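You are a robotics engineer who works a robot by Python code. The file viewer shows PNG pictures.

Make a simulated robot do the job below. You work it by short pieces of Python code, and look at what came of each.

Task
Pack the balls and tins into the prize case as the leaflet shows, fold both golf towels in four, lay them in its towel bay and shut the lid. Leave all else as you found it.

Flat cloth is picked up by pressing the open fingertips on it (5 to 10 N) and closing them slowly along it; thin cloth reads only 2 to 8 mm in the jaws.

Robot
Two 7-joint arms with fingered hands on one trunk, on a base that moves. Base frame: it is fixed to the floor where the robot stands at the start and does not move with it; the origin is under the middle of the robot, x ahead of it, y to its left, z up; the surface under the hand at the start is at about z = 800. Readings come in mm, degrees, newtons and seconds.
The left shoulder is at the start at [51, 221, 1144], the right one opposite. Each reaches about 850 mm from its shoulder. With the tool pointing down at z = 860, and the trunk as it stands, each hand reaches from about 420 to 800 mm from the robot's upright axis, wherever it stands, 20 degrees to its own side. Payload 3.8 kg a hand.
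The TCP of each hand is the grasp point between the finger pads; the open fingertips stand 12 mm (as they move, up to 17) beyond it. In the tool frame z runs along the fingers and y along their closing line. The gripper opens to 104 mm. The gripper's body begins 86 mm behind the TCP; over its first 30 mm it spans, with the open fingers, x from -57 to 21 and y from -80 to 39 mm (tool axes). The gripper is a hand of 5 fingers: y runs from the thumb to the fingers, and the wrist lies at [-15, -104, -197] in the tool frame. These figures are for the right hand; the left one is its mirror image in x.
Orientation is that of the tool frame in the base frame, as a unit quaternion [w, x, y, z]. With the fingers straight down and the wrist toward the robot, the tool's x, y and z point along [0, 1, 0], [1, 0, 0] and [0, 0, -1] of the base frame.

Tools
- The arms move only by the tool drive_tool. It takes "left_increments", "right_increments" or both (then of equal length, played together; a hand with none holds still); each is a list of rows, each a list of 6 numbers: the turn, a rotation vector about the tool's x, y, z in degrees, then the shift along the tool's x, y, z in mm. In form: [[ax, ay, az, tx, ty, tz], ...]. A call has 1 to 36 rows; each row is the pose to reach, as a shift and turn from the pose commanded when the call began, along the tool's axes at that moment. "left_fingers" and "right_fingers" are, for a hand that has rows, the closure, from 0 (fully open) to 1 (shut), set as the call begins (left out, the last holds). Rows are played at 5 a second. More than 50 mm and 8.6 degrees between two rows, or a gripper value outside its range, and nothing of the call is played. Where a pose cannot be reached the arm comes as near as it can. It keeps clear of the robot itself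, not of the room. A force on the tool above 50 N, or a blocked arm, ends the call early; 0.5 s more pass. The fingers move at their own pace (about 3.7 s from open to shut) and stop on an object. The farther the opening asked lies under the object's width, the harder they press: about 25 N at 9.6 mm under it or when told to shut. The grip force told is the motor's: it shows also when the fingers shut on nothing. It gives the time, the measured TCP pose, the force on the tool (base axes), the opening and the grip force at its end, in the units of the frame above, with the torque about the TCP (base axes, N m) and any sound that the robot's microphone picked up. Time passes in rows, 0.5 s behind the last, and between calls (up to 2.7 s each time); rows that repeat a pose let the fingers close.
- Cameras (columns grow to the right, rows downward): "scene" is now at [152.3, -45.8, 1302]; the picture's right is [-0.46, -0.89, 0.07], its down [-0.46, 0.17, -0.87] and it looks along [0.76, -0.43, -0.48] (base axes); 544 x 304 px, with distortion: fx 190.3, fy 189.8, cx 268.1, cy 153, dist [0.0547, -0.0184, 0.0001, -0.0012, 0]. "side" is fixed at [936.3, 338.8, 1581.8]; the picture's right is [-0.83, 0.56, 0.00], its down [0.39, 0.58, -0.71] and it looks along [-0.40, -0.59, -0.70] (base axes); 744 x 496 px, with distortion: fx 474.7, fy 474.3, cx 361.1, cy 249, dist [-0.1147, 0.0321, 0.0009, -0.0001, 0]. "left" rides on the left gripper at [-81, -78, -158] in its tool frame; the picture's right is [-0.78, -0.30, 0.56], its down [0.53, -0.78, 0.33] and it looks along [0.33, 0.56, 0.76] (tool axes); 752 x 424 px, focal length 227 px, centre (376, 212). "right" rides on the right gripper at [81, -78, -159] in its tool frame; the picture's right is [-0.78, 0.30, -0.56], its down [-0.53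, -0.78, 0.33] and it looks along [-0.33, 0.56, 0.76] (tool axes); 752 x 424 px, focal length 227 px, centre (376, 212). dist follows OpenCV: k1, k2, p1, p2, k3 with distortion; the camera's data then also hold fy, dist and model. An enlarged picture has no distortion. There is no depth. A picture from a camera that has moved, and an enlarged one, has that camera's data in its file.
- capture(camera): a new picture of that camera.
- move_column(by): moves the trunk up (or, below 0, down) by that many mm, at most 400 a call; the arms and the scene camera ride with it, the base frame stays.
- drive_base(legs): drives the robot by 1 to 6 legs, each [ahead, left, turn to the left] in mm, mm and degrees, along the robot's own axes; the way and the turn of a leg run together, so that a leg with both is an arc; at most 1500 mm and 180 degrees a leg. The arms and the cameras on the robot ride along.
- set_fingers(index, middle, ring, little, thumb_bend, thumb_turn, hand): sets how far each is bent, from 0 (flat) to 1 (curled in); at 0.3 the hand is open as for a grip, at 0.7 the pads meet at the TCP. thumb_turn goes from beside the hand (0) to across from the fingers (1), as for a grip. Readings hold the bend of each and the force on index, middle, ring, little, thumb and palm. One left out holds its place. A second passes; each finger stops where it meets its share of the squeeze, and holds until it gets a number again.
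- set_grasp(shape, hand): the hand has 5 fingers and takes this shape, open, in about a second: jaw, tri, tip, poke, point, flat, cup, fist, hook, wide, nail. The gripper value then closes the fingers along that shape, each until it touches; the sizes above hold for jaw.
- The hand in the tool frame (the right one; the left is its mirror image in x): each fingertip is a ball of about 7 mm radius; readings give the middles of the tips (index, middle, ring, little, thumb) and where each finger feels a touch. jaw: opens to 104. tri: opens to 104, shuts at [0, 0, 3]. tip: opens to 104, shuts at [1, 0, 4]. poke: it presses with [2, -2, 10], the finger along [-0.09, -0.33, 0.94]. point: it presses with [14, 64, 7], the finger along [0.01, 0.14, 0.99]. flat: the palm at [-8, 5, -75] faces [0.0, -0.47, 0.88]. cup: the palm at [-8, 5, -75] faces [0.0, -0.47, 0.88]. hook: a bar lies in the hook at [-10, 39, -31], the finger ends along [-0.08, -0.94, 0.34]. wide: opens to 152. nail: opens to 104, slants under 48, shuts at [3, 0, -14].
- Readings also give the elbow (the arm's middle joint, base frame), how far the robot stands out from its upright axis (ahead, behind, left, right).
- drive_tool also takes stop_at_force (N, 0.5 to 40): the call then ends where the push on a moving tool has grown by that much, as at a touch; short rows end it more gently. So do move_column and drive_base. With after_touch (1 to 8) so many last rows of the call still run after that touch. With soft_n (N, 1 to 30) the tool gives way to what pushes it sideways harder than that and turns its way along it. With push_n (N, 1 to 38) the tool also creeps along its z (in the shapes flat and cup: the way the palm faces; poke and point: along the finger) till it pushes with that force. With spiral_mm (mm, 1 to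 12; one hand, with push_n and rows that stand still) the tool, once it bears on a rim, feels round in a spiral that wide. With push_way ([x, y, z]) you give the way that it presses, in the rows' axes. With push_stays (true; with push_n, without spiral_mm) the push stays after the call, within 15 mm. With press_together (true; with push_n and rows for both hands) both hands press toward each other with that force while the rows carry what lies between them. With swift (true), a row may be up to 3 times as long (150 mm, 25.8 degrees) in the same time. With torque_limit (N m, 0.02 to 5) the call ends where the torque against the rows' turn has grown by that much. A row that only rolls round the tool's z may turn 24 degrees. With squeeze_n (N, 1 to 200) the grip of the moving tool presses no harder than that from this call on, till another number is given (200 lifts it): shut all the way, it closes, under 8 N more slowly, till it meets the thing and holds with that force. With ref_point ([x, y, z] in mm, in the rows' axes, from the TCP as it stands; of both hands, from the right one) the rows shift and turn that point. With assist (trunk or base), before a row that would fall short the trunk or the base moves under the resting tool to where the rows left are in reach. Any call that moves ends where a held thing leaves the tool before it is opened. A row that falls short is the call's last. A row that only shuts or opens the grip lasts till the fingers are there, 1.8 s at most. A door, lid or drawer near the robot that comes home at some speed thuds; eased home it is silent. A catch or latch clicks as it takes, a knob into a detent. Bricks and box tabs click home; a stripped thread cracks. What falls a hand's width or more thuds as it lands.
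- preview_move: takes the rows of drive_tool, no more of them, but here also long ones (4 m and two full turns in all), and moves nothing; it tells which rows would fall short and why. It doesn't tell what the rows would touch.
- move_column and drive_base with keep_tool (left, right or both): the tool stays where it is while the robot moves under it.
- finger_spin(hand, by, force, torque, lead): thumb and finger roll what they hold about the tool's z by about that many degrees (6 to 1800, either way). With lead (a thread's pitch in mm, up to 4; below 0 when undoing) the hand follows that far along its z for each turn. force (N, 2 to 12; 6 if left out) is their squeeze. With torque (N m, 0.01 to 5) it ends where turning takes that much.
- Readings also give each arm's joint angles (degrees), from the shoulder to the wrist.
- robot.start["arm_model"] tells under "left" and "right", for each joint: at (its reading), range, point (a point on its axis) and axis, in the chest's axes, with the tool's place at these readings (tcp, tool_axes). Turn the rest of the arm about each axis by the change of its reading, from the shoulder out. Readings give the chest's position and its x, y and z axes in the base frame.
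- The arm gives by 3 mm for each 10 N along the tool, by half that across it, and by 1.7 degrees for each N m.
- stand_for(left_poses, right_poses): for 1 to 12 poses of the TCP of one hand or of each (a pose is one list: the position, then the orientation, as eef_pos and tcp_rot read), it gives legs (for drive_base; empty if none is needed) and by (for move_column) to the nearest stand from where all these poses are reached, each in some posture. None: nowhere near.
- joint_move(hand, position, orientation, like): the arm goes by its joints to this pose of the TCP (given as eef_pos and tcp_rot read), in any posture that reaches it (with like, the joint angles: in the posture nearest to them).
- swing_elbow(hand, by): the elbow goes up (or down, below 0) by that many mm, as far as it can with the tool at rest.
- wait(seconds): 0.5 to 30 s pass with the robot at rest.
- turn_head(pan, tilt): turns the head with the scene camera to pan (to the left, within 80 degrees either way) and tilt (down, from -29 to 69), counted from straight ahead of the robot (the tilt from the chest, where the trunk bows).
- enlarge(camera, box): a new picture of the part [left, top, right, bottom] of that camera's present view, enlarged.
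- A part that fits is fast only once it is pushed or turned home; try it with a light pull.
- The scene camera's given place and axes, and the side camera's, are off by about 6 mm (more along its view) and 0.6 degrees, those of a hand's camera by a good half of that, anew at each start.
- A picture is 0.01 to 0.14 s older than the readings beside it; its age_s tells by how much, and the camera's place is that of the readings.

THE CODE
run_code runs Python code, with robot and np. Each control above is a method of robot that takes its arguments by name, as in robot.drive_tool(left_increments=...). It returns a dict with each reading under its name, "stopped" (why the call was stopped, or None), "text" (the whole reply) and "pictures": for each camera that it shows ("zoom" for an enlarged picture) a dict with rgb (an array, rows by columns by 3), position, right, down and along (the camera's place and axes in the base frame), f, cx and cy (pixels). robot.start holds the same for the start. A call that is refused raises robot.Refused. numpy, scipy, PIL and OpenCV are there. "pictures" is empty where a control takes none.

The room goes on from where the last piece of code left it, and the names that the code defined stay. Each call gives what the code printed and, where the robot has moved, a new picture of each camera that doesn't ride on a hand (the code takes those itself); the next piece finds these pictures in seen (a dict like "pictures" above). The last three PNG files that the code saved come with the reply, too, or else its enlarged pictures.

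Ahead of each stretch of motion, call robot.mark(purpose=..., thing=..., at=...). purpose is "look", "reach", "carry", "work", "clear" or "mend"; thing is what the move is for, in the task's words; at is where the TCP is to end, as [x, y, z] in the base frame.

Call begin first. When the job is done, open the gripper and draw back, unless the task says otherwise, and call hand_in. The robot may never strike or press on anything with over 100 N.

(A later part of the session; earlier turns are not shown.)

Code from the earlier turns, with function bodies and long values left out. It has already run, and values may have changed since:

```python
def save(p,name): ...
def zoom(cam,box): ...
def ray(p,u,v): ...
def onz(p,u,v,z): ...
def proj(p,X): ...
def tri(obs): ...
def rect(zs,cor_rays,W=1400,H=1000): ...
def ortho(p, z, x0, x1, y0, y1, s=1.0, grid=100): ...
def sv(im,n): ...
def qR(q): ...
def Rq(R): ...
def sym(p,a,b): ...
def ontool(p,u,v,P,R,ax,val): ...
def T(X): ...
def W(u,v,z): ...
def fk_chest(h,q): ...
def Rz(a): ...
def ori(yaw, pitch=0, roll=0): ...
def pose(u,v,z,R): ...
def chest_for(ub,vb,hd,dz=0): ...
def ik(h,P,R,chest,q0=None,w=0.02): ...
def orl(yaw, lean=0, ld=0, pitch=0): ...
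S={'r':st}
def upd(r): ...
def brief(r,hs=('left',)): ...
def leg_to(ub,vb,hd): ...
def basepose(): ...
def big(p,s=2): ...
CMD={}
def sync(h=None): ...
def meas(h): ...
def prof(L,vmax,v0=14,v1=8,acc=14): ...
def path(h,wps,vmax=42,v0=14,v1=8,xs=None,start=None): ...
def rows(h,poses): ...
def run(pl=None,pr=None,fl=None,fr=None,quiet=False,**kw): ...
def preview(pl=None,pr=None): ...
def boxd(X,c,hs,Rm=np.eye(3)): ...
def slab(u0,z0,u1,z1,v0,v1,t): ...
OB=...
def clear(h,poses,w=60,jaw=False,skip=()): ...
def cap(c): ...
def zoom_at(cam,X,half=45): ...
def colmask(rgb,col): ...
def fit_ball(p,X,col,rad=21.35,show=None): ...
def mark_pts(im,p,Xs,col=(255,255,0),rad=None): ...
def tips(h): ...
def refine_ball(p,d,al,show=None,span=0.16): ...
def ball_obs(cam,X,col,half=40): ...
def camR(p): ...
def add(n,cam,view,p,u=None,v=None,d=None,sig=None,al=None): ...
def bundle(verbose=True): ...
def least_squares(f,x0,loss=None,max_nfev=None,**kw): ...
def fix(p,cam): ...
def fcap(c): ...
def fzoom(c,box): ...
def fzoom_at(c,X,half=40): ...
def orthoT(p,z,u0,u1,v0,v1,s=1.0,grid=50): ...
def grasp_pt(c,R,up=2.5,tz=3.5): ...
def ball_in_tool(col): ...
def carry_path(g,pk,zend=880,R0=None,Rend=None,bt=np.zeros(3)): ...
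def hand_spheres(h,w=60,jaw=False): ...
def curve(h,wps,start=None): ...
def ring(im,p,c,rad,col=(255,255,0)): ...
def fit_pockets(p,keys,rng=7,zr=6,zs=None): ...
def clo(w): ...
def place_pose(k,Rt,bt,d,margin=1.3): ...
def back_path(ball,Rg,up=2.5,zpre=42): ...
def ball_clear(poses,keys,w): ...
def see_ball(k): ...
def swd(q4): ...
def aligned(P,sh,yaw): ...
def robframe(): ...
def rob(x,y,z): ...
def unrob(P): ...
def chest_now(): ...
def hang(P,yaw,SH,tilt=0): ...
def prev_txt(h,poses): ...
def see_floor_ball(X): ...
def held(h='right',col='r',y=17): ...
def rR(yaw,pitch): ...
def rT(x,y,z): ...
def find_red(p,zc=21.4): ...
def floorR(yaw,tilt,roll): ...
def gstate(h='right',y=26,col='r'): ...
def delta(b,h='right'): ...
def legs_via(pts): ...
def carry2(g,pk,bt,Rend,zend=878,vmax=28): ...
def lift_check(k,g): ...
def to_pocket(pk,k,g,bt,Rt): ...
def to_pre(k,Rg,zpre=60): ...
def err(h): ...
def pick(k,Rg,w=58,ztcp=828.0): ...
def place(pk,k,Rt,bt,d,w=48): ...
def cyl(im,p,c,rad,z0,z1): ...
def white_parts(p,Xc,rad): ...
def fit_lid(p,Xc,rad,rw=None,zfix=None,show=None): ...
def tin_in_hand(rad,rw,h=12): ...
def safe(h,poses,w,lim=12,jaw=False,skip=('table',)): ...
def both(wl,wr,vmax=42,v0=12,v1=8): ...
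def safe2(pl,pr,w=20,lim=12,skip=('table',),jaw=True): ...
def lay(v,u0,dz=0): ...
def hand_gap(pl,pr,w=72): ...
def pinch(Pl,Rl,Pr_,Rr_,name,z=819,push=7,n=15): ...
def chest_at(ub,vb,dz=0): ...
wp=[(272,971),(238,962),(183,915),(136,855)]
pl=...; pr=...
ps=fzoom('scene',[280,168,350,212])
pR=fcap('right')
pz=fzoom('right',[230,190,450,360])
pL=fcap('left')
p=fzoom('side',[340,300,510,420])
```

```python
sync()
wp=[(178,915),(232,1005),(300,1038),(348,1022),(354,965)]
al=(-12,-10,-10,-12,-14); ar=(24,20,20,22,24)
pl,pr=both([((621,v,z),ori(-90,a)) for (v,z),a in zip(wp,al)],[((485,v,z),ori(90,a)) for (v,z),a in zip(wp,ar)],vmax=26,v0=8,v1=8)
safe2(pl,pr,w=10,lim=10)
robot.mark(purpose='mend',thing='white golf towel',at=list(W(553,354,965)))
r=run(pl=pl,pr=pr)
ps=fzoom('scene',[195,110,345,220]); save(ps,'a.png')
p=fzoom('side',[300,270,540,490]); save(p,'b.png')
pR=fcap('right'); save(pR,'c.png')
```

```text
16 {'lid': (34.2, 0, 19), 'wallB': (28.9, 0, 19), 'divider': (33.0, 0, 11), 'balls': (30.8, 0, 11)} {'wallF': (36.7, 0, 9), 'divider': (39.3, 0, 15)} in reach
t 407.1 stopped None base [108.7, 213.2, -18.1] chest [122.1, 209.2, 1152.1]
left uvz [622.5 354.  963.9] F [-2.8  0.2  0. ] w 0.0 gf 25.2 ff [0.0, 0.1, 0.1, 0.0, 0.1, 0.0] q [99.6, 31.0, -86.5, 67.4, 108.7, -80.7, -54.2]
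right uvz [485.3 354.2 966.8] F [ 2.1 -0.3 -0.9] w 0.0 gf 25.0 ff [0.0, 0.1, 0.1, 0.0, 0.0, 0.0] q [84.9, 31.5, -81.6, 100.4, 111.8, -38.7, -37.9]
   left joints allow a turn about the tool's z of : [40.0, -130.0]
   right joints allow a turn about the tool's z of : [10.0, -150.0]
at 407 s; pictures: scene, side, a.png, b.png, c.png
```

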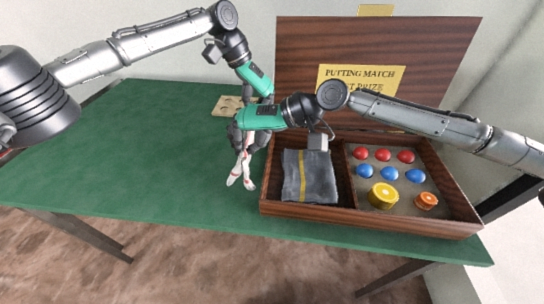

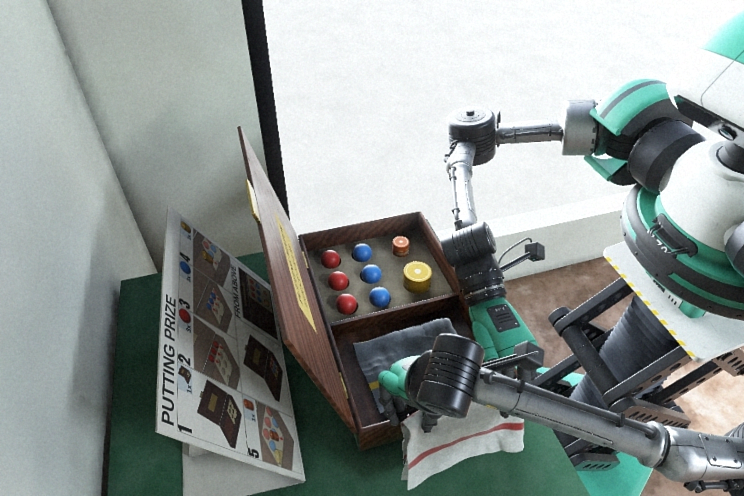

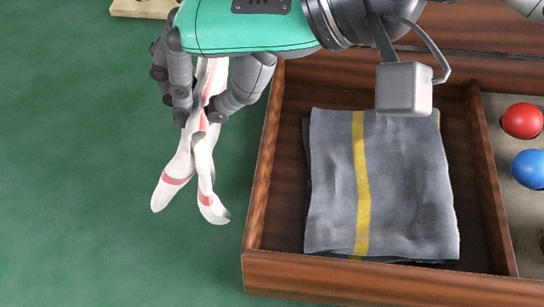

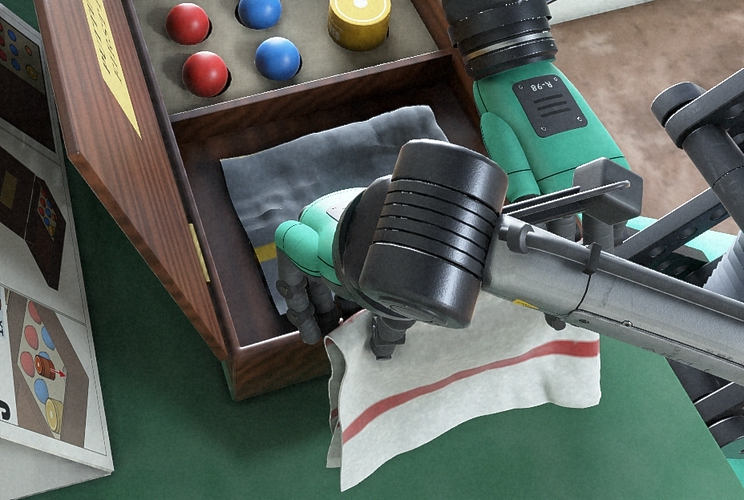

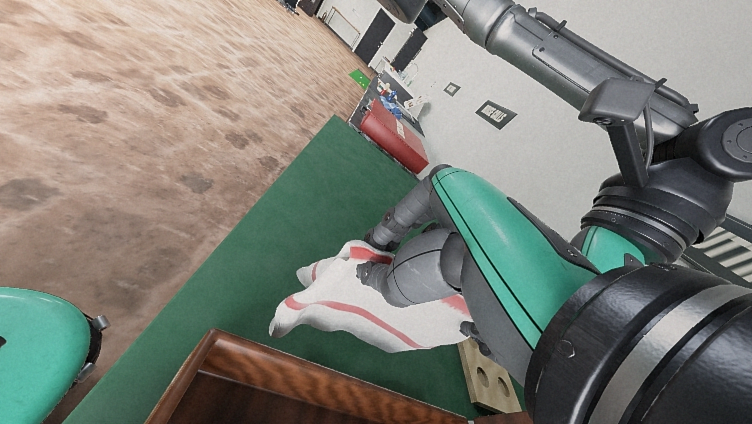

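```python
sync()
wp=[(305,938),(230,910),(178,884),(143,858)]
al=(-14,-14,-13,-12)
pl,pr=both([((619,v,z),ori(-90,a)) for (v,z),a in zip(wp,al)],[((485,v,z),ori(90,24)) for v,z in wp],vmax=15,v0=8,v1=5)
safe2(pl,pr,w=10,lim=10)
robot.mark(purpose='carry',thing='white golf towel',at=list(W(552,143,858)))
r=run(pl=pl,pr=pr)
ps=fzoom('scene',[265,135,365,215]); save(ps,'a.png')
p=fzoom('side',[330,290,520,440]); save(p,'b.png')
pL=fcap('left'); save(pL,'c.png')
```

```text
17 {'lid': (34.6, 16, 20), 'wallB': (31.5, 15, 19), 'wallL': (38.8, 6, 14), 'divider': (24.7, 16, 11), 'balls': (24.0, 16, 11)} {'wallF': (35.0, 16, 9), 'wallL': (39.2, 4, 14), 'divider': (34.8, 16, 15)} in reach
t 411.6 stopped None base [108.7, 213.2, -18.1] chest [122.0, 209.3, 1151.9]
left uvz [618.9 143.4 856.8] F [-0.3  0.2 -0.2] w 0.0 gf 24.5 ff [0.0, 0.0, 0.0, 0.1, 0.1, 0.1] q [89.7, -3.2, -88.5, 40.6, 101.8, -68.2, -50.3]
right uvz [483.6 142.5 857.6] F [-0.4 -0.2 -0.8] w 0.0 gf 24.4 ff [0.0, 0.1, 0.0, 0.0, 0.1, 0.0] q [63.9, 59.4, -72.7, 101.7, 129.8, -50.4, -76.1]
   left joints allow a turn about the tool's z of : [10.0, -130.0]
   right joints allow a turn about the tool's z of : [30.0, -130.0]
at 412 s; pictures: scene, side, a.png, b.png, c.png
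```

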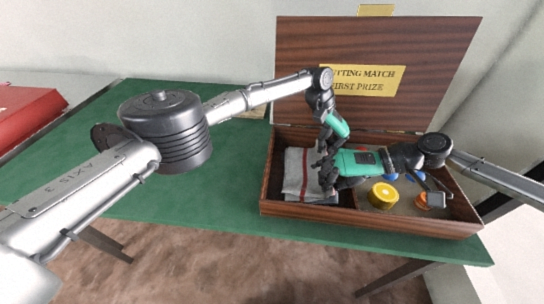

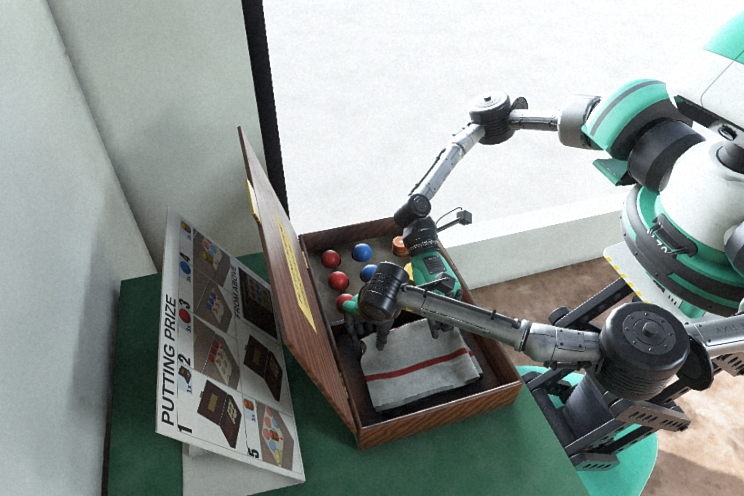

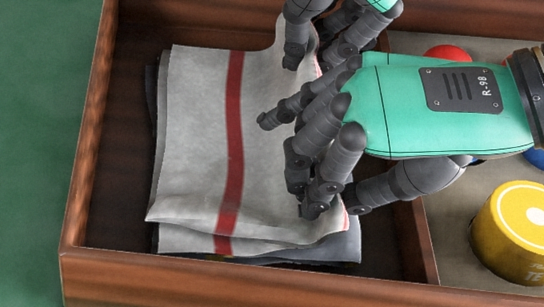

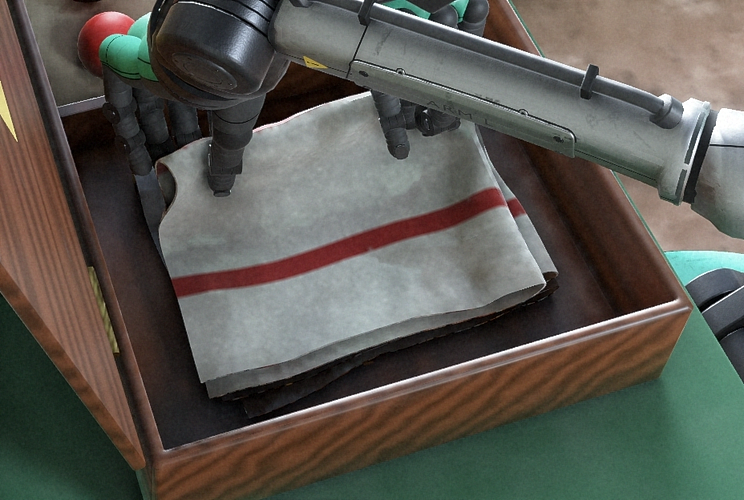

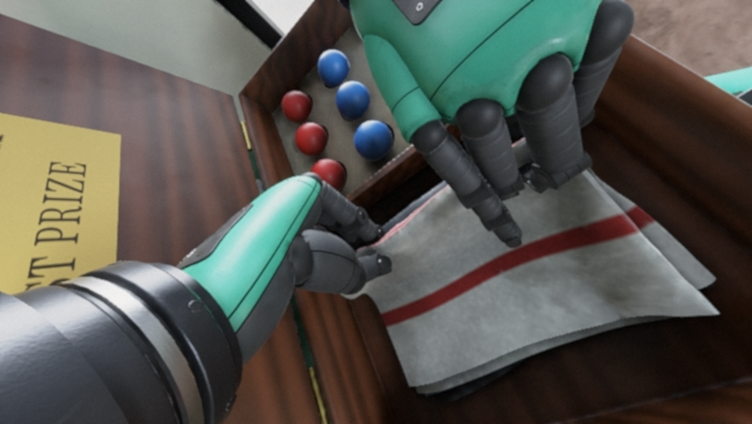

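```python
sync()
robot.mark(purpose='clear',thing='white golf towel',at=list(W(552,128,925)))
r=run(pl=[CMD['left']]*3,pr=[CMD['right']]*3,fl=clo(26),fr=clo(26),quiet=True)
print(r['left_gripper_width'],r['right_gripper_width'])
pl,pr=both([((619,135,878),ori(-90,-10)),((616,130,925),ori(-86,-5))],[((484,133,878),ori(90,23)),((486,124,925),ori(86,18))],vmax=16,v0=6,v1=12)
safe2(pl,pr,w=26,lim=9)
r=run(pl=pl,pr=pr)
ps=fzoom('scene',[255,130,375,220]); save(ps,'a.png')
p=fzoom('side',[330,290,520,440]); save(p,'b.png')
pR=fcap('right'); save(pR,'c.png')
```

```text
27.6 27.0
5 {'lid': (36.9, 0, 19), 'wallB': (31.5, 0, 19), 'divider': (23.2, 0, 12), 'balls': (25.8, 0, 11)} {'wallF': (34.7, 0, 9), 'divider': (29.1, 0, 15)} in reach
t 414.5 stopped None base [108.7, 213.2, -18.1] chest [121.9, 209.2, 1151.2]
left uvz [615.8 129.9 925.7] F [ 0.   0.3 -0.2] w 27.6 gf 0.0 ff [0.1, 0.0, 0.1, 0.0, 0.0, 0.0] q [94.4, 3.6, -85.6, 52.2, 104.8, -65.8, -41.4]
right uvz [485.9 122.7 924.8] F [-0.8 -0.6 -1.2] w 27.0 gf 0.1 ff [0.0, 0.0, 0.1, 0.1, 0.1, 0.0] q [73.9, 65.4, -73.0, 109.5, 125.0, -51.9, -60.7]
   left joints allow a turn about the tool's z of : [20.0, -130.0]
   right joints allow a turn about the tool's z of : [190.0, -140.0]
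at 414 s; pictures: scene, side, a.png, b.png, c.png
```

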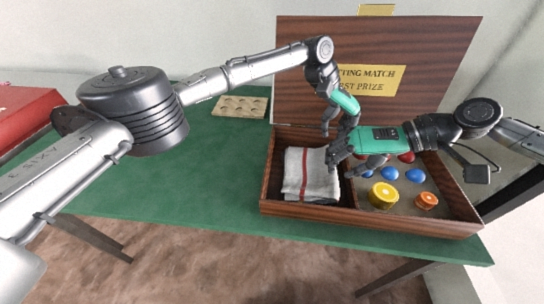

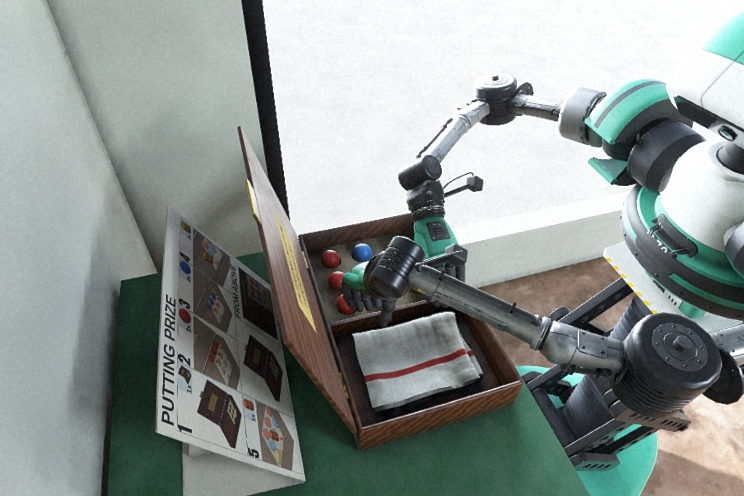

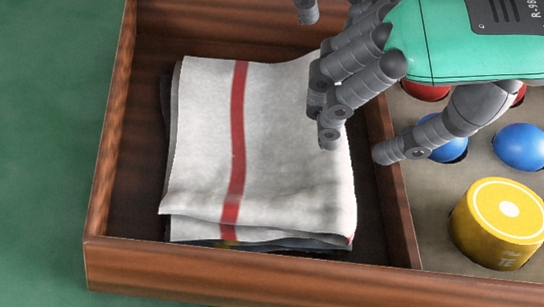

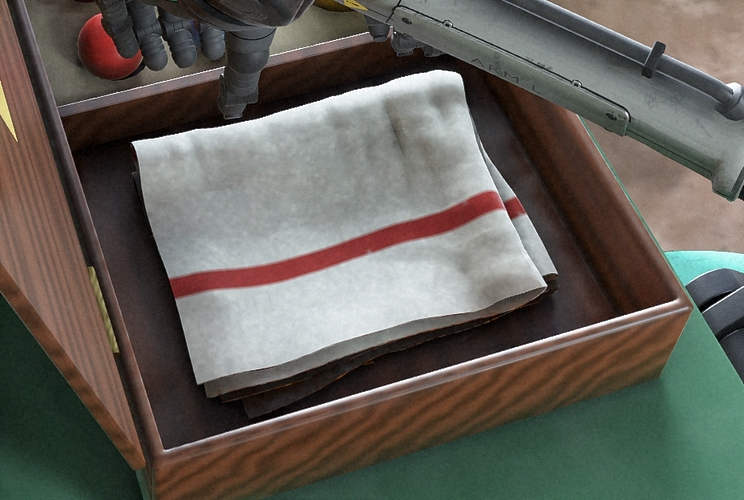

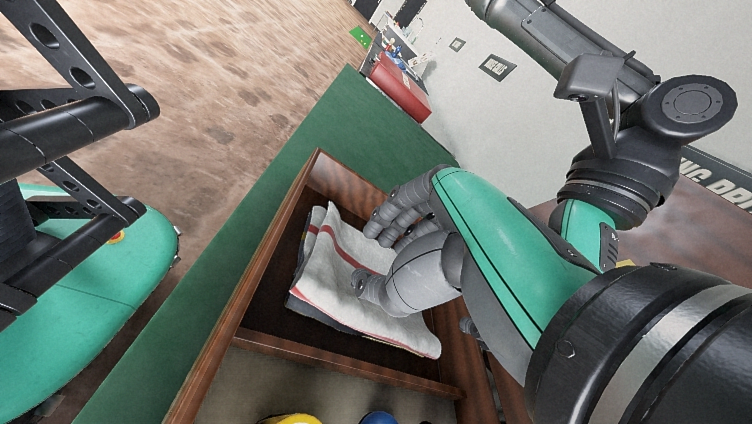

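```python
for n,a,b in [('white NL',(159,211),(546,288)),('white NR',(352,235),(461,75))]:
    X,e=tri([(ps,*a),(p,*b)]); print(n,T(X),e)
s1=fzoom('scene',[335,0,415,45]); save(s1,'a.png')
s2=fzoom('side',[205,150,305,250]); save(s2,'b.png')
s3=fzoom('side',[265,280,385,460]); save(s3,'c.png')
print(s1['rgb'].shape,s2['rgb'].shape,s3['rgb'].shape)
```

```text
white NL [465.6 258.1 842.7] [0.3, 0.3]
white NR [455.2 119.2 853.9] [0.6, 0.6]
(307, 544, 3) (500, 744, 3) (500, 744, 3)
at 414 s; pictures: a.png, b.png, c.png
```

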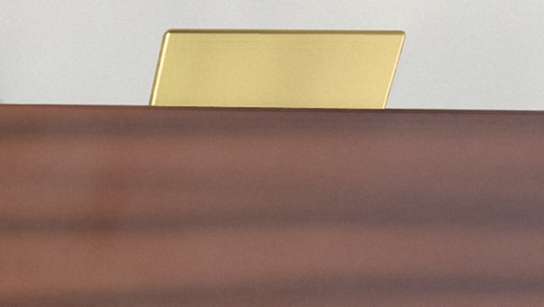

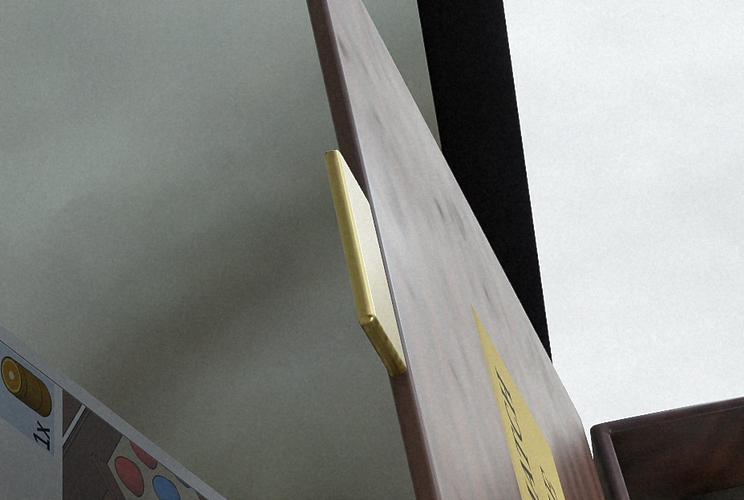

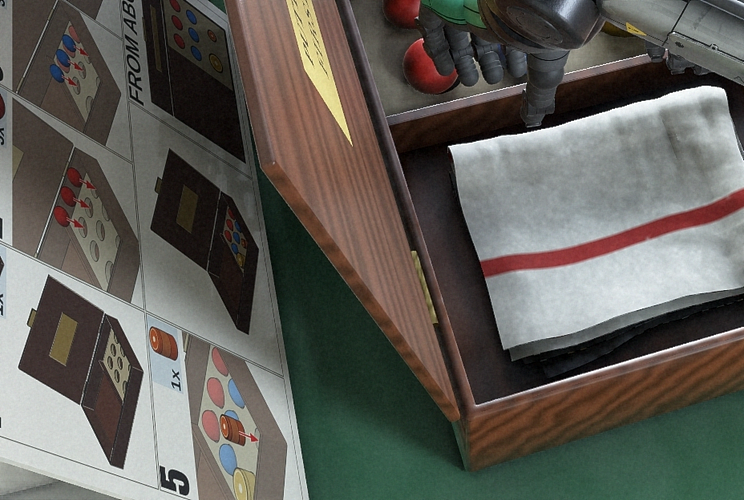

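```python
s4=fzoom('scene',[262,5,312,45]); s5=fzoom('scene',[255,105,305,145]); save(s4,'a.png'); save(s5,'b.png')
for n,a,b in [('tab tip L',(165,32),(374,317)),('tab tip R',(405,33),(337,152))]:
    X,e=tri([(s1,*a),(s2,*b)]); print(n,T(X),e)
print('tab root L',T(tri([(s1,151,105),(s2,405,371)])[0]))
```

```text
tab tip L [ 788.   113.9 1178.9] [1.2, 1.2]
tab tip R [ 789.    35.2 1178.3] [0.5, 0.5]
tab root L [ 782.7  113.6 1158.5]
at 414 s; pictures: a.png, b.png
```

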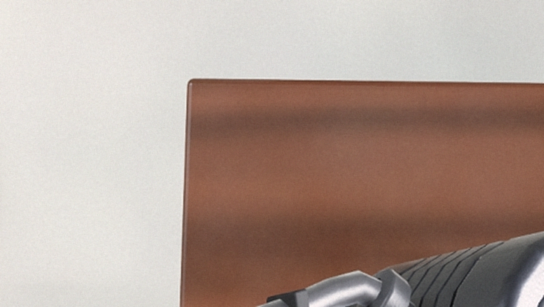

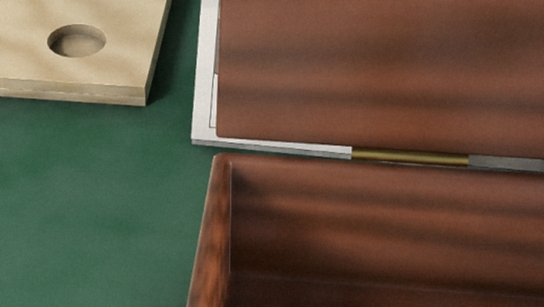

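```python
print('lid corner top L (inner)',tri([(s4,189,82),(s3,274,163)])[1],T(tri([(s4,189,82),(s3,274,163)])[0]))
print('lid corner bottom L',tri([(s5,217,136),(s3,459,417)])[1],T(tri([(s5,217,136),(s3,459,417)])[0]))
print('hinge barrel L end',tri([(s5,352,153),(s3,436,322)])[1],T(tri([(s5,352,153),(s3,436,322)])[0]))
print('hinge barrel R end',tri([(s5,468,160),(s3,415,251)])[1],T(tri([(s5,468,160),(s3,415,251)])[0]))
print('rim back L outer',T(tri([(s5,215,155),(s3,466,422)])[0]))
pz=fzoom('scene',[245,180,325,225]); pq=fzoom('side',[480,360,540,410]); save(pz,'a.png'); save(pq,'b.png')
s=hand_spheres('right',20,True)
```

```text
lid corner top L (inner) [0.6, 0.6] [ 780.   307.9 1157.9]
lid corner bottom L [0.7, 0.7] [705.1 308.  881.3]
hinge barrel L end [1.0, 1.0] [702.3 248.7 879.5]
hinge barrel R end [0.8, 0.8] [702.5 199.3 879.8]
rim back L outer [701.3 308.5 873.7]
at 414 s; pictures: a.png, b.png
```

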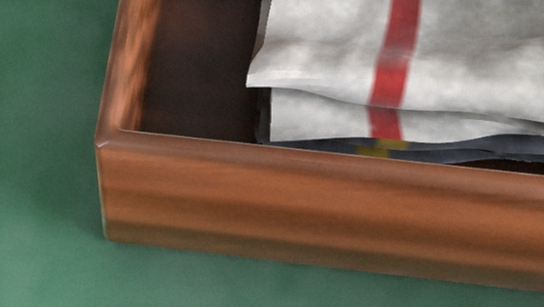

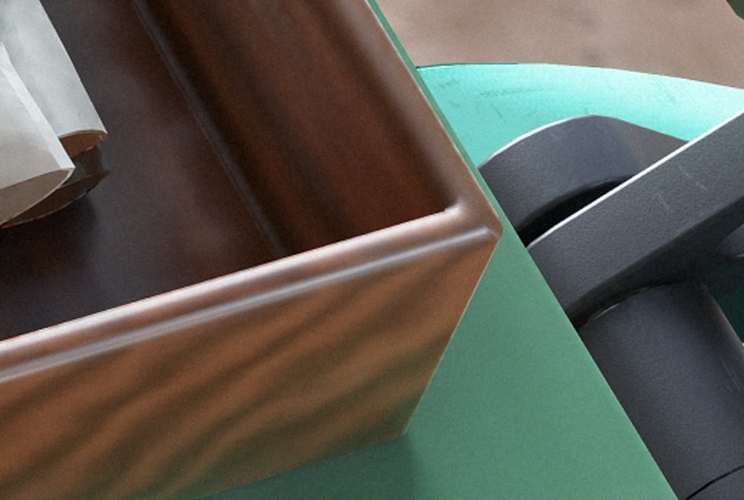

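```python
print('rim FL',T(tri([(pz,97,143),(pq,501,234)])[0]),'bottom FL',T(tri([(pz,104,238),(pq,406,433)])[0]))
HU,HZ=703.,879.
def lidpt(th,r,n):
    t=np.radians(th); return np.array([HU-r*np.cos(t)+n*np.sin(t), HZ+r*np.sin(t)+n*np.cos(t)])
def lidpose(th,r,n,p,roll=0,v=74,off=(0,0)):
    u,z=lidpt(th,r,n); return (W(u-off[0],v-off[1],z),ori(0,p,roll))
bp=basepose(); print(bp)
def test(ub,vb,p0,p1,roll):
    off=(ub-bp[0],vb-bp[1])
    ps_=[(W(540-off[0],60-off[1],1060),ori(40,15)),lidpose(105,350,8,p0,roll,off=off)]+[lidpose(th,300,8,p0+(p1-p0)*(105-th)/105,roll,off=off) for th in (105,90,75,60,45,30,20,10,0)]
    ps_.append((ps_[-1][0]+W(-25,0,-8),ps_[-1][1]))
    t=prev_txt('right',ps_)
    q=np.array([85,45,-80,100,50,-70,55.]); out=[]
    for P,R in ps_[1:]:
        q,e,m,el=ik('right',P,R,chest_now(),q); out.append((int(q[3]),int(m)))
    print((ub,vb,p0,p1,roll),out,'\n   ',t[:420].replace('\n',' '))
for a in [(38,236,15,60,0),(38,236,15,60,35),(38,236,15,60,-35),(-10,300,20,60,0),(-10,300,20,60,30),(-10,300,20,60,-30)]: test(*a)
```

```text
rim FL [413.6 306.  876.6] bottom FL [413.7 306.8 805.1]
(np.float64(38.32222597293636), np.float64(236.22306618211354), np.float64(-0.3000000000000007))
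(38, 236, 15, 60, 0) [(36, 34), (54, 45), (88, 42), (113, 30), (134, 9), (142, 1), (142, 1), (142, 1), (142, 1), (139, 4), (139, 4)] 
    right hand would fall short: row 7, 8, 9, 10, 11, 12 (row 7: joint 4 at its end (1 is at the shoulder); short by 42.0 mm and 4.0 degrees; another posture of the arm reaches the last pose; with assist the robot looks for a place from which the rows are in reach) right fingertips at the last pose, as now bent (base frame): [[397.0, -43.0, 894.0], [392.0, -60.0, 894.0], [385.0, -75.0, 895.0], [370.0, -85.0, 905.0], [376
(38, 236, 15, 60, 35) [(38, 36), (54, 51), (86, 57), (111, 32), (131, 12), (142, 1), (142, 1), (142, 1), (142, 1), (131, 10), (132, 11)] 
    right hand would fall short: row 7, 8, 9, 10, 11, 12 (row 7: joint 4 at its end (1 is at the shoulder); short by 16.0 mm and 1.0 degrees; another posture of the arm reaches the last pose; with assist the robot looks for a place from which the rows are in reach) right fingertips at the last pose, as now bent (base frame): [[394.0, -42.0, 896.0], [398.0, -57.0, 891.0], [400.0, -74.0, 887.0], [392.0, -92.0, 892.0], [376
(38, 236, 15, 60, -35) [(16, 14), (43, 29), (80, 24), (105, 17), (125, 9), (140, 3), (142, 1), (142, 1), (140, 1), (134, 1), (135, 1)] 
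    right hand would fall short: row 8, 9, 10, 11, 12 (row 8: joint 4, 6 at its end (1 is at the shoulder); short by 40.0 mm and 3.0 degrees; another posture of the arm reaches the last pose; with assist the robot looks for a place from which the rows are in reach) right fingertips at the last pose, as now bent (base frame): [[398.0, -47.0, 893.0], [387.0, -58.0, 897.0], [373.0, -66.0, 903.0], [357.0, -65.0, 916.0], [375
(-10, 300, 20, 60, 0) [(11, 9), (38, 36), (78, 50), (105, 38), (127, 16), (142, 1), (142, 1), (142, 1), (142, 1), (136, 7), (137, 6)] 
    right hand would fall short: row 2, 7, 8, 9, 10, 11, 12 (row 2: the arm is stretched; short by 11.0 mm and 1.0 degrees; another posture of the arm reaches the last pose; with assist the robot looks for a place from which the rows are in reach) right fingertips at the last pose, as now bent (base frame): [[423.0, -119.0, 894.0], [418.0, -135.0, 893.0], [411.0, -151.0, 895.0], [396.0, -161.0, 904.0], [401.0, -118.0, 85
(-10, 300, 20, 60, 30) [(11, 9), (23, 21), (72, 61), (99, 44), (120, 23), (135, 8), (142, 1), (141, 2), (135, 3), (125, 3), (126, 4)] 
    right hand would fall short: row 2 (row 2: the arm is stretched; short by 27.0 mm and 4.0 degrees; another posture of the arm reaches the last pose; with assist the robot looks for a place from which the rows are in reach) right fingertips at the last pose, as now bent (base frame): [[420.0, -117.0, 896.0], [423.0, -133.0, 891.0], [423.0, -150.0, 888.0], [415.0, -168.0, 893.0], [402.0, -116.0, 859.0]]
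(-10, 300, 20, 60, -30) [(11, 9), (32, 30), (76, 34), (102, 26), (123, 18), (140, 3), (142, 1), (142, 1), (140, 3), (130, 13), (131, 12)] 
    right hand would fall short: row 2, 8, 9, 10, 11 (row 2: the arm is stretched; short by 14.0 mm and 3.0 degrees; another posture of the arm reaches the last pose; with assist the robot looks for a place from which the rows are in reach) right fingertips at the last pose, as now bent (base frame): [[424.0, -122.0, 893.0], [413.0, -134.0, 896.0], [400.0, -144.0, 902.0], [384.0, -144.0, 914.0], [401.0, -119.0, 859.0]]
at 414 s; pictures: scene, side
```

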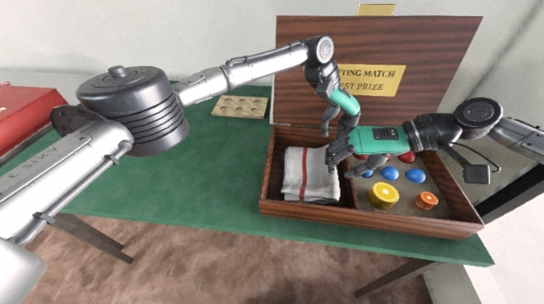

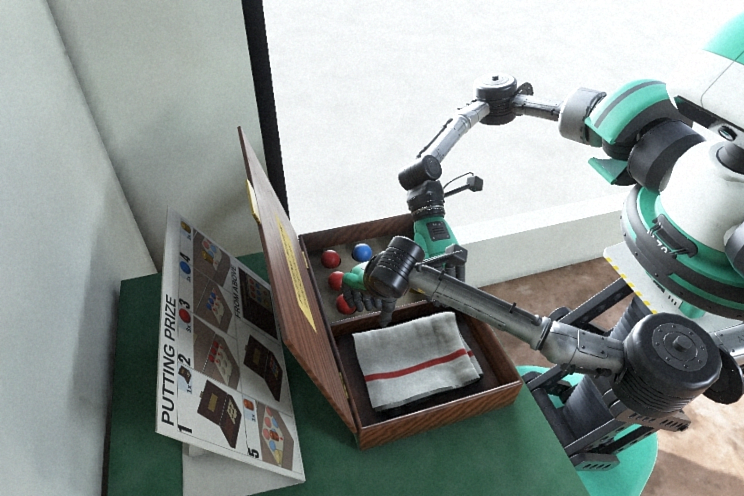

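```python
import itertools,time
t0=time.time(); res=[]
ths=(105,80,55,35,18,0)
for ub,vb,dz,(r0,r1),(p0,p1) in itertools.product((38,0),(236,330,400),(0,150),((20,50),(35,65),(50,50)),((15,55),)):
    ch=chest_at(ub,vb,dz); q=np.array([95,45,-80,80,60,-70,30.]); ms=[]; q4=[]
    for th in ths:
        f=(105-th)/105; g=min(1,f*1.6)
        P,R=lidpose(th,300,8,p0+(p1-p0)*f,r0+(r1-r0)*g)
        q,e,m,el=ik('right',P,R,ch,q); ms.append(int(m-e)); q4.append(int(q[3]))
    res.append((min(ms),ub,vb,dz,r0,r1,ms,q4,np.round(q).tolist()))
res.sort(reverse=True)
for x in res[:24]: print(x)
print(time.time()-t0)
P,R=lidpose(0,300,8,55,50); print(T(P+R@np.array([-15,-104,-197.])),T(P+R@np.array([81,-78,-158.])))
```

```text
(30, 38, 400, 150, 20, 50, [50, 49, 31, 34, 33, 30], [52, 94, 112, 109, 98, 74], [-8.0, 10.0, 36.0, 75.0, 124.0, -85.0, -87.0])
(28, 0, 330, 150, 20, 50, [39, 50, 29, 30, 32, 28], [41, 93, 114, 113, 104, 81], [-8.0, 6.0, 27.0, 81.0, 122.0, -74.0, -89.0])
(28, 0, 236, 150, 35, 65, [40, 51, 31, 33, 31, 28], [42, 92, 112, 110, 100, 75], [-5.0, 6.0, 15.0, 76.0, 125.0, -78.0, -88.0])
(25, 38, 330, 150, 35, 65, [51, 49, 33, 37, 33, 25], [53, 94, 110, 106, 95, 70], [-5.0, 11.0, 25.0, 70.0, 127.0, -89.0, -85.0])
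(24, 38, 330, 150, 50, 50, [38, 51, 27, 24, 30, 27], [40, 92, 116, 119, 108, 85], [-15.0, 5.0, 28.0, 85.0, 125.0, -76.0, -90.0])
(24, 0, 330, 150, 35, 65, [24, 59, 40, 38, 34, 26], [26, 84, 103, 100, 90, 64], [2.0, 12.0, 24.0, 64.0, 125.0, -89.0, -85.0])
(23, 38, 236, 150, 35, 65, [55, 41, 23, 27, 30, 28], [62, 102, 120, 116, 105, 80], [-11.0, 5.0, 15.0, 81.0, 127.0, -78.0, -90.0])
(23, 0, 400, 150, 20, 50, [23, 58, 38, 40, 35, 31], [25, 85, 105, 103, 94, 70], [-2.0, 11.0, 35.0, 70.0, 121.0, -83.0, -87.0])
(22, 38, 330, 150, 20, 50, [59, 41, 22, 24, 35, 48], [61, 102, 121, 119, 108, 85], [-4.0, 63.0, -45.0, 85.0, 35.0, 66.0, 36.0])
(21, 0, 236, 150, 50, 50, [26, 53, 26, 21, 31, 25], [28, 90, 117, 122, 112, 89], [-14.0, 2.0, 14.0, 90.0, 125.0, -63.0, -95.0])
(21, 0, 236, 150, 20, 50, [46, 45, 21, 21, 31, 54], [48, 98, 122, 122, 112, 89], [2.0, 53.0, -48.0, 90.0, 34.0, 53.0, 30.0])
(20, 38, 400, 0, 35, 65, [20, 50, 36, 31, 34, 28], [22, 82, 107, 112, 109, 94], [-9.0, 14.0, 39.0, 95.0, 129.0, -86.0, -59.0])
(20, 38, 330, 0, 35, 65, [41, 51, 26, 20, 23, 31], [43, 92, 117, 123, 120, 105], [-15.0, 9.0, 32.0, 105.0, 127.0, -78.0, -62.0])
(17, 38, 400, 150, 35, 65, [37, 54, 43, 37, 29, 17], [39, 85, 100, 96, 84, 56], [1.0, 18.0, 30.0, 57.0, 128.0, -98.0, -84.0])
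(16, 0, 236, 0, 35, 65, [25, 53, 24, 16, 18, 30], [28, 90, 119, 127, 124, 110], [-14.0, 8.0, 16.0, 110.0, 122.0, -63.0, -66.0])
(15, 38, 236, 150, 50, 50, [50, 43, 18, 15, 27, 24], [54, 100, 125, 128, 116, 93], [-21.0, 2.0, 15.0, 94.0, 126.0, -64.0, -97.0])
(14, 38, 236, 150, 20, 50, [55, 35, 14, 15, 27, 50], [66, 108, 129, 128, 116, 93], [-1.0, 57.0, -51.0, 94.0, 39.0, 57.0, 24.0])
(10, 38, 330, 0, 50, 50, [32, 53, 22, 10, 12, 26], [34, 90, 121, 133, 131, 117], [-23.0, 5.0, 33.0, 117.0, 122.0, -65.0, -67.0])
(9, 38, 236, 0, 35, 65, [51, 43, 16, 9, 13, 28], [54, 100, 127, 134, 130, 115], [-22.0, 6.0, 18.0, 115.0, 125.0, -65.0, -68.0])
(6, 38, 400, 150, 50, 50, [6, 60, 37, 34, 33, 30], [12, 82, 106, 109, 98, 74], [-8.0, 10.0, 36.0, 75.0, 124.0, -85.0, -87.0])
(6, 0, 236, 0, 50, 50, [13, 54, 21, 6, 7, 22], [16, 89, 122, 137, 135, 121], [-23.0, 7.0, 15.0, 122.0, 117.0, -48.0, -71.0])
(6, 0, 236, 0, 20, 50, [29, 50, 18, 6, 7, 22], [31, 93, 125, 137, 135, 121], [7.0, 80.0, -51.0, 122.0, 62.0, 48.0, 14.0])
(2, 0, 330, 0, 35, 65, [2, 56, 34, 26, 29, 33], [11, 82, 109, 117, 114, 100], [-8.0, 10.0, 29.0, 101.0, 125.0, -76.0, -61.0])
(1, 38, 400, 0, 50, 50, [1, 49, 32, 21, 23, 31], [11, 81, 111, 122, 120, 107], [-16.0, 8.0, 42.0, 107.0, 123.0, -75.0, -63.0])
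8.209593296051025
[249.  -86.6 867.8] [224.2   5.  916.9]
at 414 s; pictures: none, as the robot has not moved
```

```python
def lidOB(th):
    t=np.radians(th); A=np.array([[-np.cos(t),0,np.sin(t)],[0,1,0],[-np.sin(t),0,-np.cos(t)]]).T
    a=lidpt(th,145,6.5); b=lidpt(th,300,8)
    return ([a[0],71.5,a[1]],[144.5,236.5,4.5],A),([b[0],74.5,b[1]],[11.5,40,3],A)
print(OB['lid'][2], lidOB(105)[0][2])
for ub,roll in ((-120,0),(-140,0),(-140,20)):
    ch=chest_at(ub,236,0); q=np.array([95,45,-80,80,60,-70,30.]); out=[]
    for th,p in ((69,15),(55,22),(40,33),(25,48),(12,60),(0,68)):
        P,R=lidpose(th,298,8,p,roll*min(1,(69-th)/30)); q,e,m,el=ik('right',P,R,ch,q); out.append((int(q[3]),int(m),int(q[5])))
    print(ub,roll,out,np.round(q))
    off=(ub-bp[0],0)
    ps_=[(W(540,60,1060),ori(40,15))]+[lidpose(th,298,8,p,roll*min(1,(69-th)/30),off=off) for th,p in ((69,15),(55,22),(40,33),(25,48),(12,60),(0,68))]
    print(prev_txt('right',ps_)[:200])
```

```text
[[ 0.3  0.  -1. ]
 [ 0.   1.   0. ]
 [ 1.   0.   0.3]] [[ 0.3  0.  -1. ]
 [ 0.   1.   0. ]
 [ 1.   0.   0.3]]
-120 0 [(66, 44, -70), (97, 44, -70), (121, 22, -70), (133, 10, -64), (128, 15, -47), (115, 28, -49)] [  7.  42. -40. 116. -84. -50. 109.]
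every row is in reach
right fingertips at the last pose, as now bent (base frame): [[570.0, -100.0, 904.0], [566.0, -116.0, 904.0], [558.0, -132.0, 905.0], [543.0, -141.0, 913.0], [554.0, -100.0, 866.
-140 0 [(58, 45, -69), (91, 45, -69), (116, 27, -68), (129, 14, -62), (125, 18, -47), (112, 31, -47)] [  9.  40. -39. 113. -84. -47. 109.]
every row is in reach
right fingertips at the last pose, as now bent (base frame): [[590.0, -106.0, 904.0], [585.0, -122.0, 904.0], [577.0, -138.0, 905.0], [562.0, -147.0, 913.0], [573.0, -107.0, 866.
-140 20 [(58, 45, -69), (92, 51, -63), (115, 28, -49), (126, 17, -34), (121, 22, -10), (109, 34, 17)] [ -3.  29. -15. 110.  42.  17. -11.]
every row is in reach
right fingertips at the last pose, as now bent (base frame): [[588.0, -105.0, 905.0], [589.0, -121.0, 902.0], [586.0, -139.0, 901.0], [574.0, -154.0, 907.0], [573.0, -106.0, 866.
at 414 s; pictures: scene, side
```

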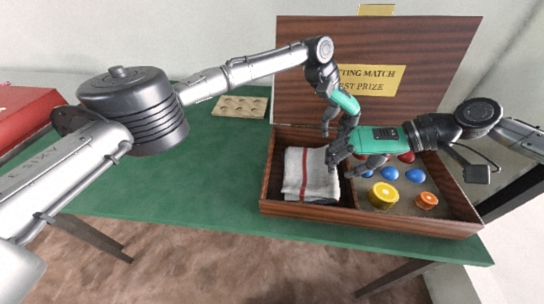

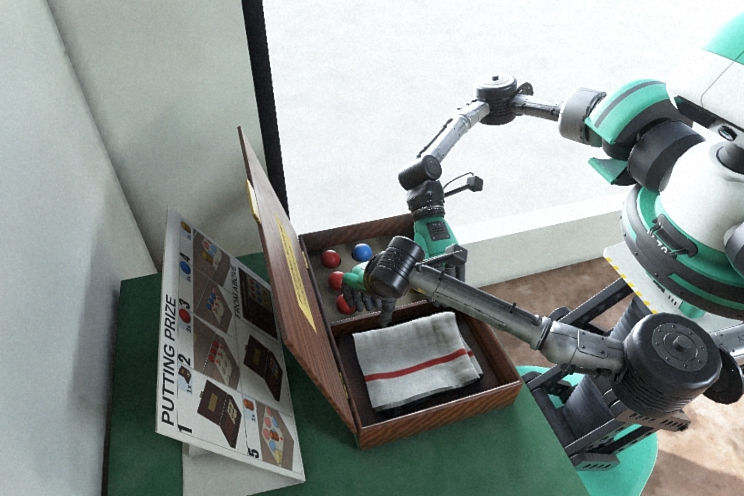

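```python
sync()
OB['lid'],OB['tab']=lidOB(105)
wl=[((602,215,975),ori(-72,0)),((560,360,1000),ori(-42,5)),((520,470,1000),ori(-15,12))]
wr=[((500,95,1000),ori(68,16)),((570,74,1125),ori(30,15)),((690,76,1208),ori(4,15)),((793,80,1212),ori(0,15))]
pl=path('left',wl,vmax=42,v0=16,v1=8); pr=path('right',wr,vmax=44,v0=12,v1=8)
n=max(len(pl),len(pr)); pl+= [pl[-1]]*(n-len(pl)); pr+=[pr[-1]]*(n-len(pr))
print(hand_gap(pl,pr))
safe2(pl,pr,w=40,lim=12)
robot.mark(purpose='reach',thing='lid of the prize case',at=list(W(785,80,1157)))
r=run(pl=pl,pr=pr,fl=clo(60),fr=clo(40))
p0=fzoom('side',[280,190,540,460]); save(p0,'a.png')
s2=fzoom('side',[195,130,315,250]); save(s2,'b.png')
pR=fcap('right'); save(pR,'c.png')
```

```text
(np.float64(47.1), (np.int64(7), np.int64(20)))
16 {} {'lid': (38.1, 15, 14), 'tab': (24.0, 15, 14)} in reach
t 418.2 stopped None base [108.7, 213.2, -18.1] chest [121.8, 209.4, 1152.8]
left uvz [521.8 470.3 999.7] F [-0.2  0.  -0.4] w 58.3 gf 0.1 ff [0.0, 0.0, 0.1, 0.0, 0.1, 0.1] q [101.3, 85.3, -88.4, 132.7, 63.6, -53.4, 42.0]
right uvz [ 794.3   82.4 1211.1] F [ 0.1 -0.5 -0.5] w 38.4 gf 0.0 ff [0.0, 0.1, 0.1, 0.1, 0.0, 0.0] q [115.0, 16.1, -75.2, 41.8, 64.1, -68.1, 25.6]
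   left joints allow a turn about the tool's z of : [210.0, -130.0]
   right joints allow a turn about the tool's z of : [30.0, -30.0]
at 418 s; pictures: scene, side, a.png, b.png, c.png
```

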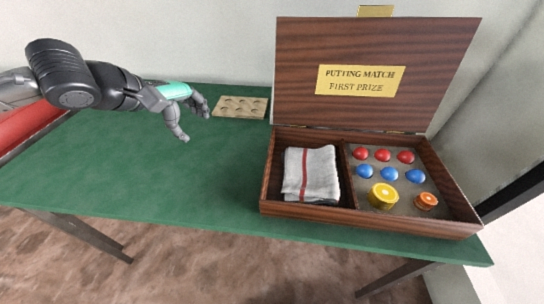

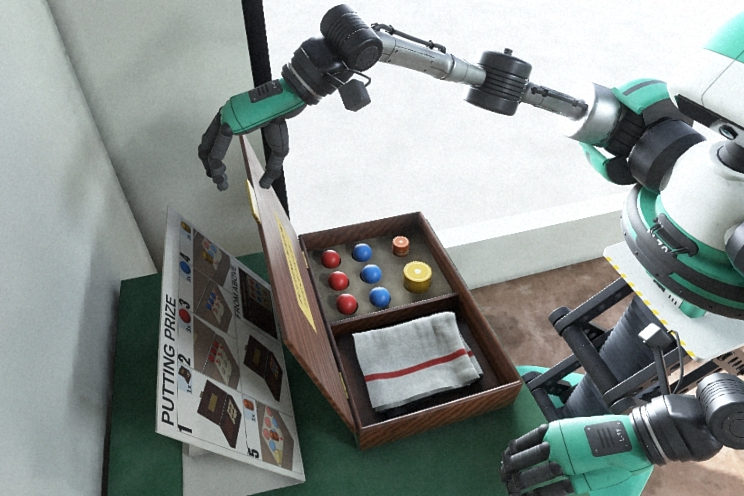

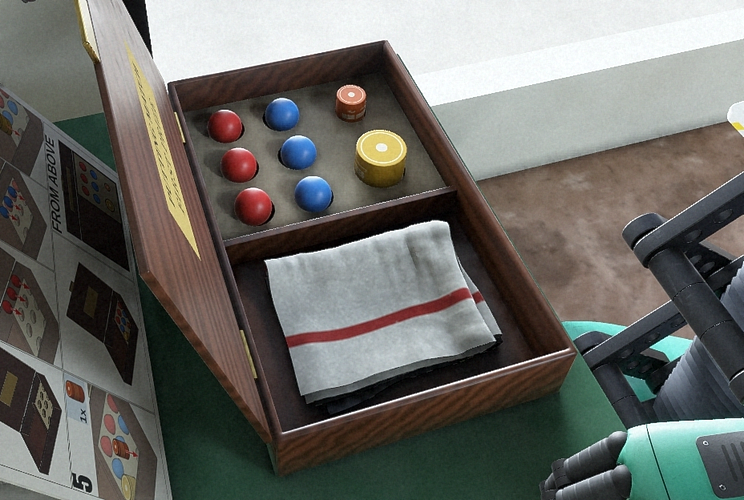

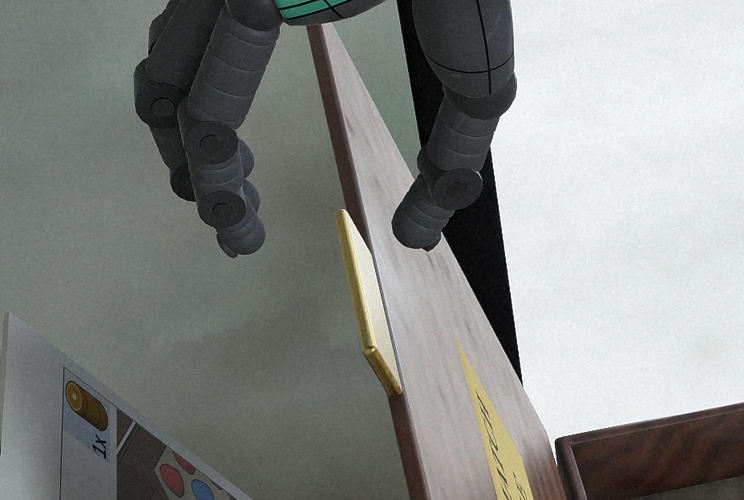

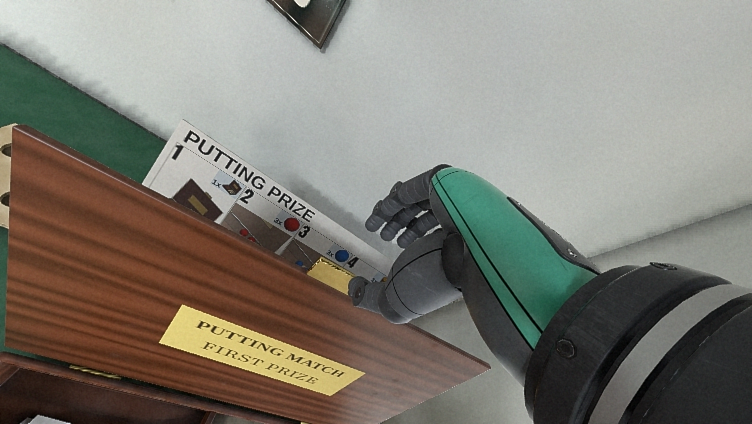

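```python
P,R=meas('right'); tips=[P+R@np.array(t) for t in S['r']['right_fingertips']]
print([np.round(T(t)).tolist() for t in tips]); print(np.round(proj(s2,tips)))
zt=fzoom('right',[285,225,405,325]); 
print(np.round(proj(zt,[W(788,113.9,1178.9),W(789,35.2,1178.3),W(782.7,113.6,1158.5)])), np.round(proj(zt,tips)))
print(np.round(proj(pR,[W(780,307.9,1157.9),W(780,-165,1157.9)])))
save(zt,'a.png')
```

```text
[[822.0, 88.0, 1214.0], [822.0, 71.0, 1214.0], [821.0, 55.0, 1218.0], [820.0, 41.0, 1231.0], [768.0, 82.0, 1201.0]]
[[241. 235.]
 [236. 204.]
 [232. 166.]
 [224. 105.]
 [414. 228.]]
[[266. 140.]
 [560. 300.]
 [213. 200.]] [[497.   3.]
 [559.  45.]
 [624.  77.]
 [715.  86.]
 [438. 265.]]
[[ 16. 128.]
 [494. 371.]]
at 418 s; pictures: a.png
```

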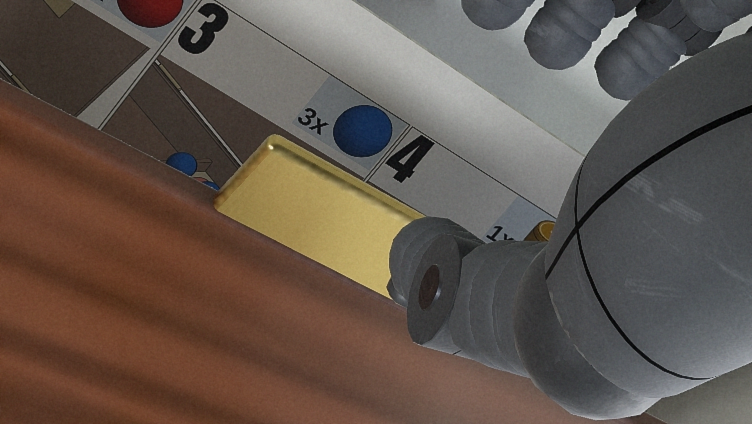

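```python
sync()
wr=[(tuple(np.insert(lidpt(105,320,8),1,81)),ori(0,15)),(tuple(np.insert(lidpt(105,291,7),1,81)),ori(0,15))]
pr=path('right',wr,vmax=14,v0=8,v1=5)
print(clear('right',pr,24,True,('table',)))
robot.mark(purpose='reach',thing='lid of the prize case',at=list(pr[-1][0]))
r=run(pr=pr,fr=clo(24))
P,R=CMD['right']
robot.mark(purpose='work',thing='lid of the prize case',at=list(P+W(-182,0,0)))
r=run(pr=[(P+W(-d,0,0),R) for d in (5,10,15,20,25)],stop_at_force=4)
s2=fzoom('side',[195,130,315,250]); save(s2,'b.png')
p1=fzoom('side',[280,190,540,460]); save(p1,'a.png')
```

```text
{'lid': (1.8, 3, 14), 'tab': (-1.7, 4, 19)}
t 419.7 stopped None base [108.7, 213.2, -18.1] chest [121.7, 209.6, 1152.1]
right uvz [ 784.7   81.5 1157.7] F [ 0.  -0.4 -0.6] w 23.2 gf 0.0 ff [0.0, 0.0, 0.1, 0.1, 0.0, 0.0] q [110.1, 24.5, -78.5, 57.5, 61.6, -66.1, 35.3]
   right joints allow a turn about the tool's z of : [50.0, -50.0]
t 421.0 stopped None base [108.8, 213.2, -18.1] chest [122.2, 209.3, 1152.0]
right uvz [ 760.8   81.3 1157.8] F [ 1.6 -0.5 -0.3] w 23.2 gf 0.0 ff [0.0, 0.0, 0.1, 1.6, 0.0, 0.0] q [109.8, 29.4, -78.0, 67.2, 60.6, -68.9, 39.5]
   right_touch : [None, None, None, [-43.9, 17.4, -17.2], None]
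   right joints allow a turn about the tool's z of : [70.0, -60.0]
at 421 s; pictures: scene, side, b.png, a.png
```

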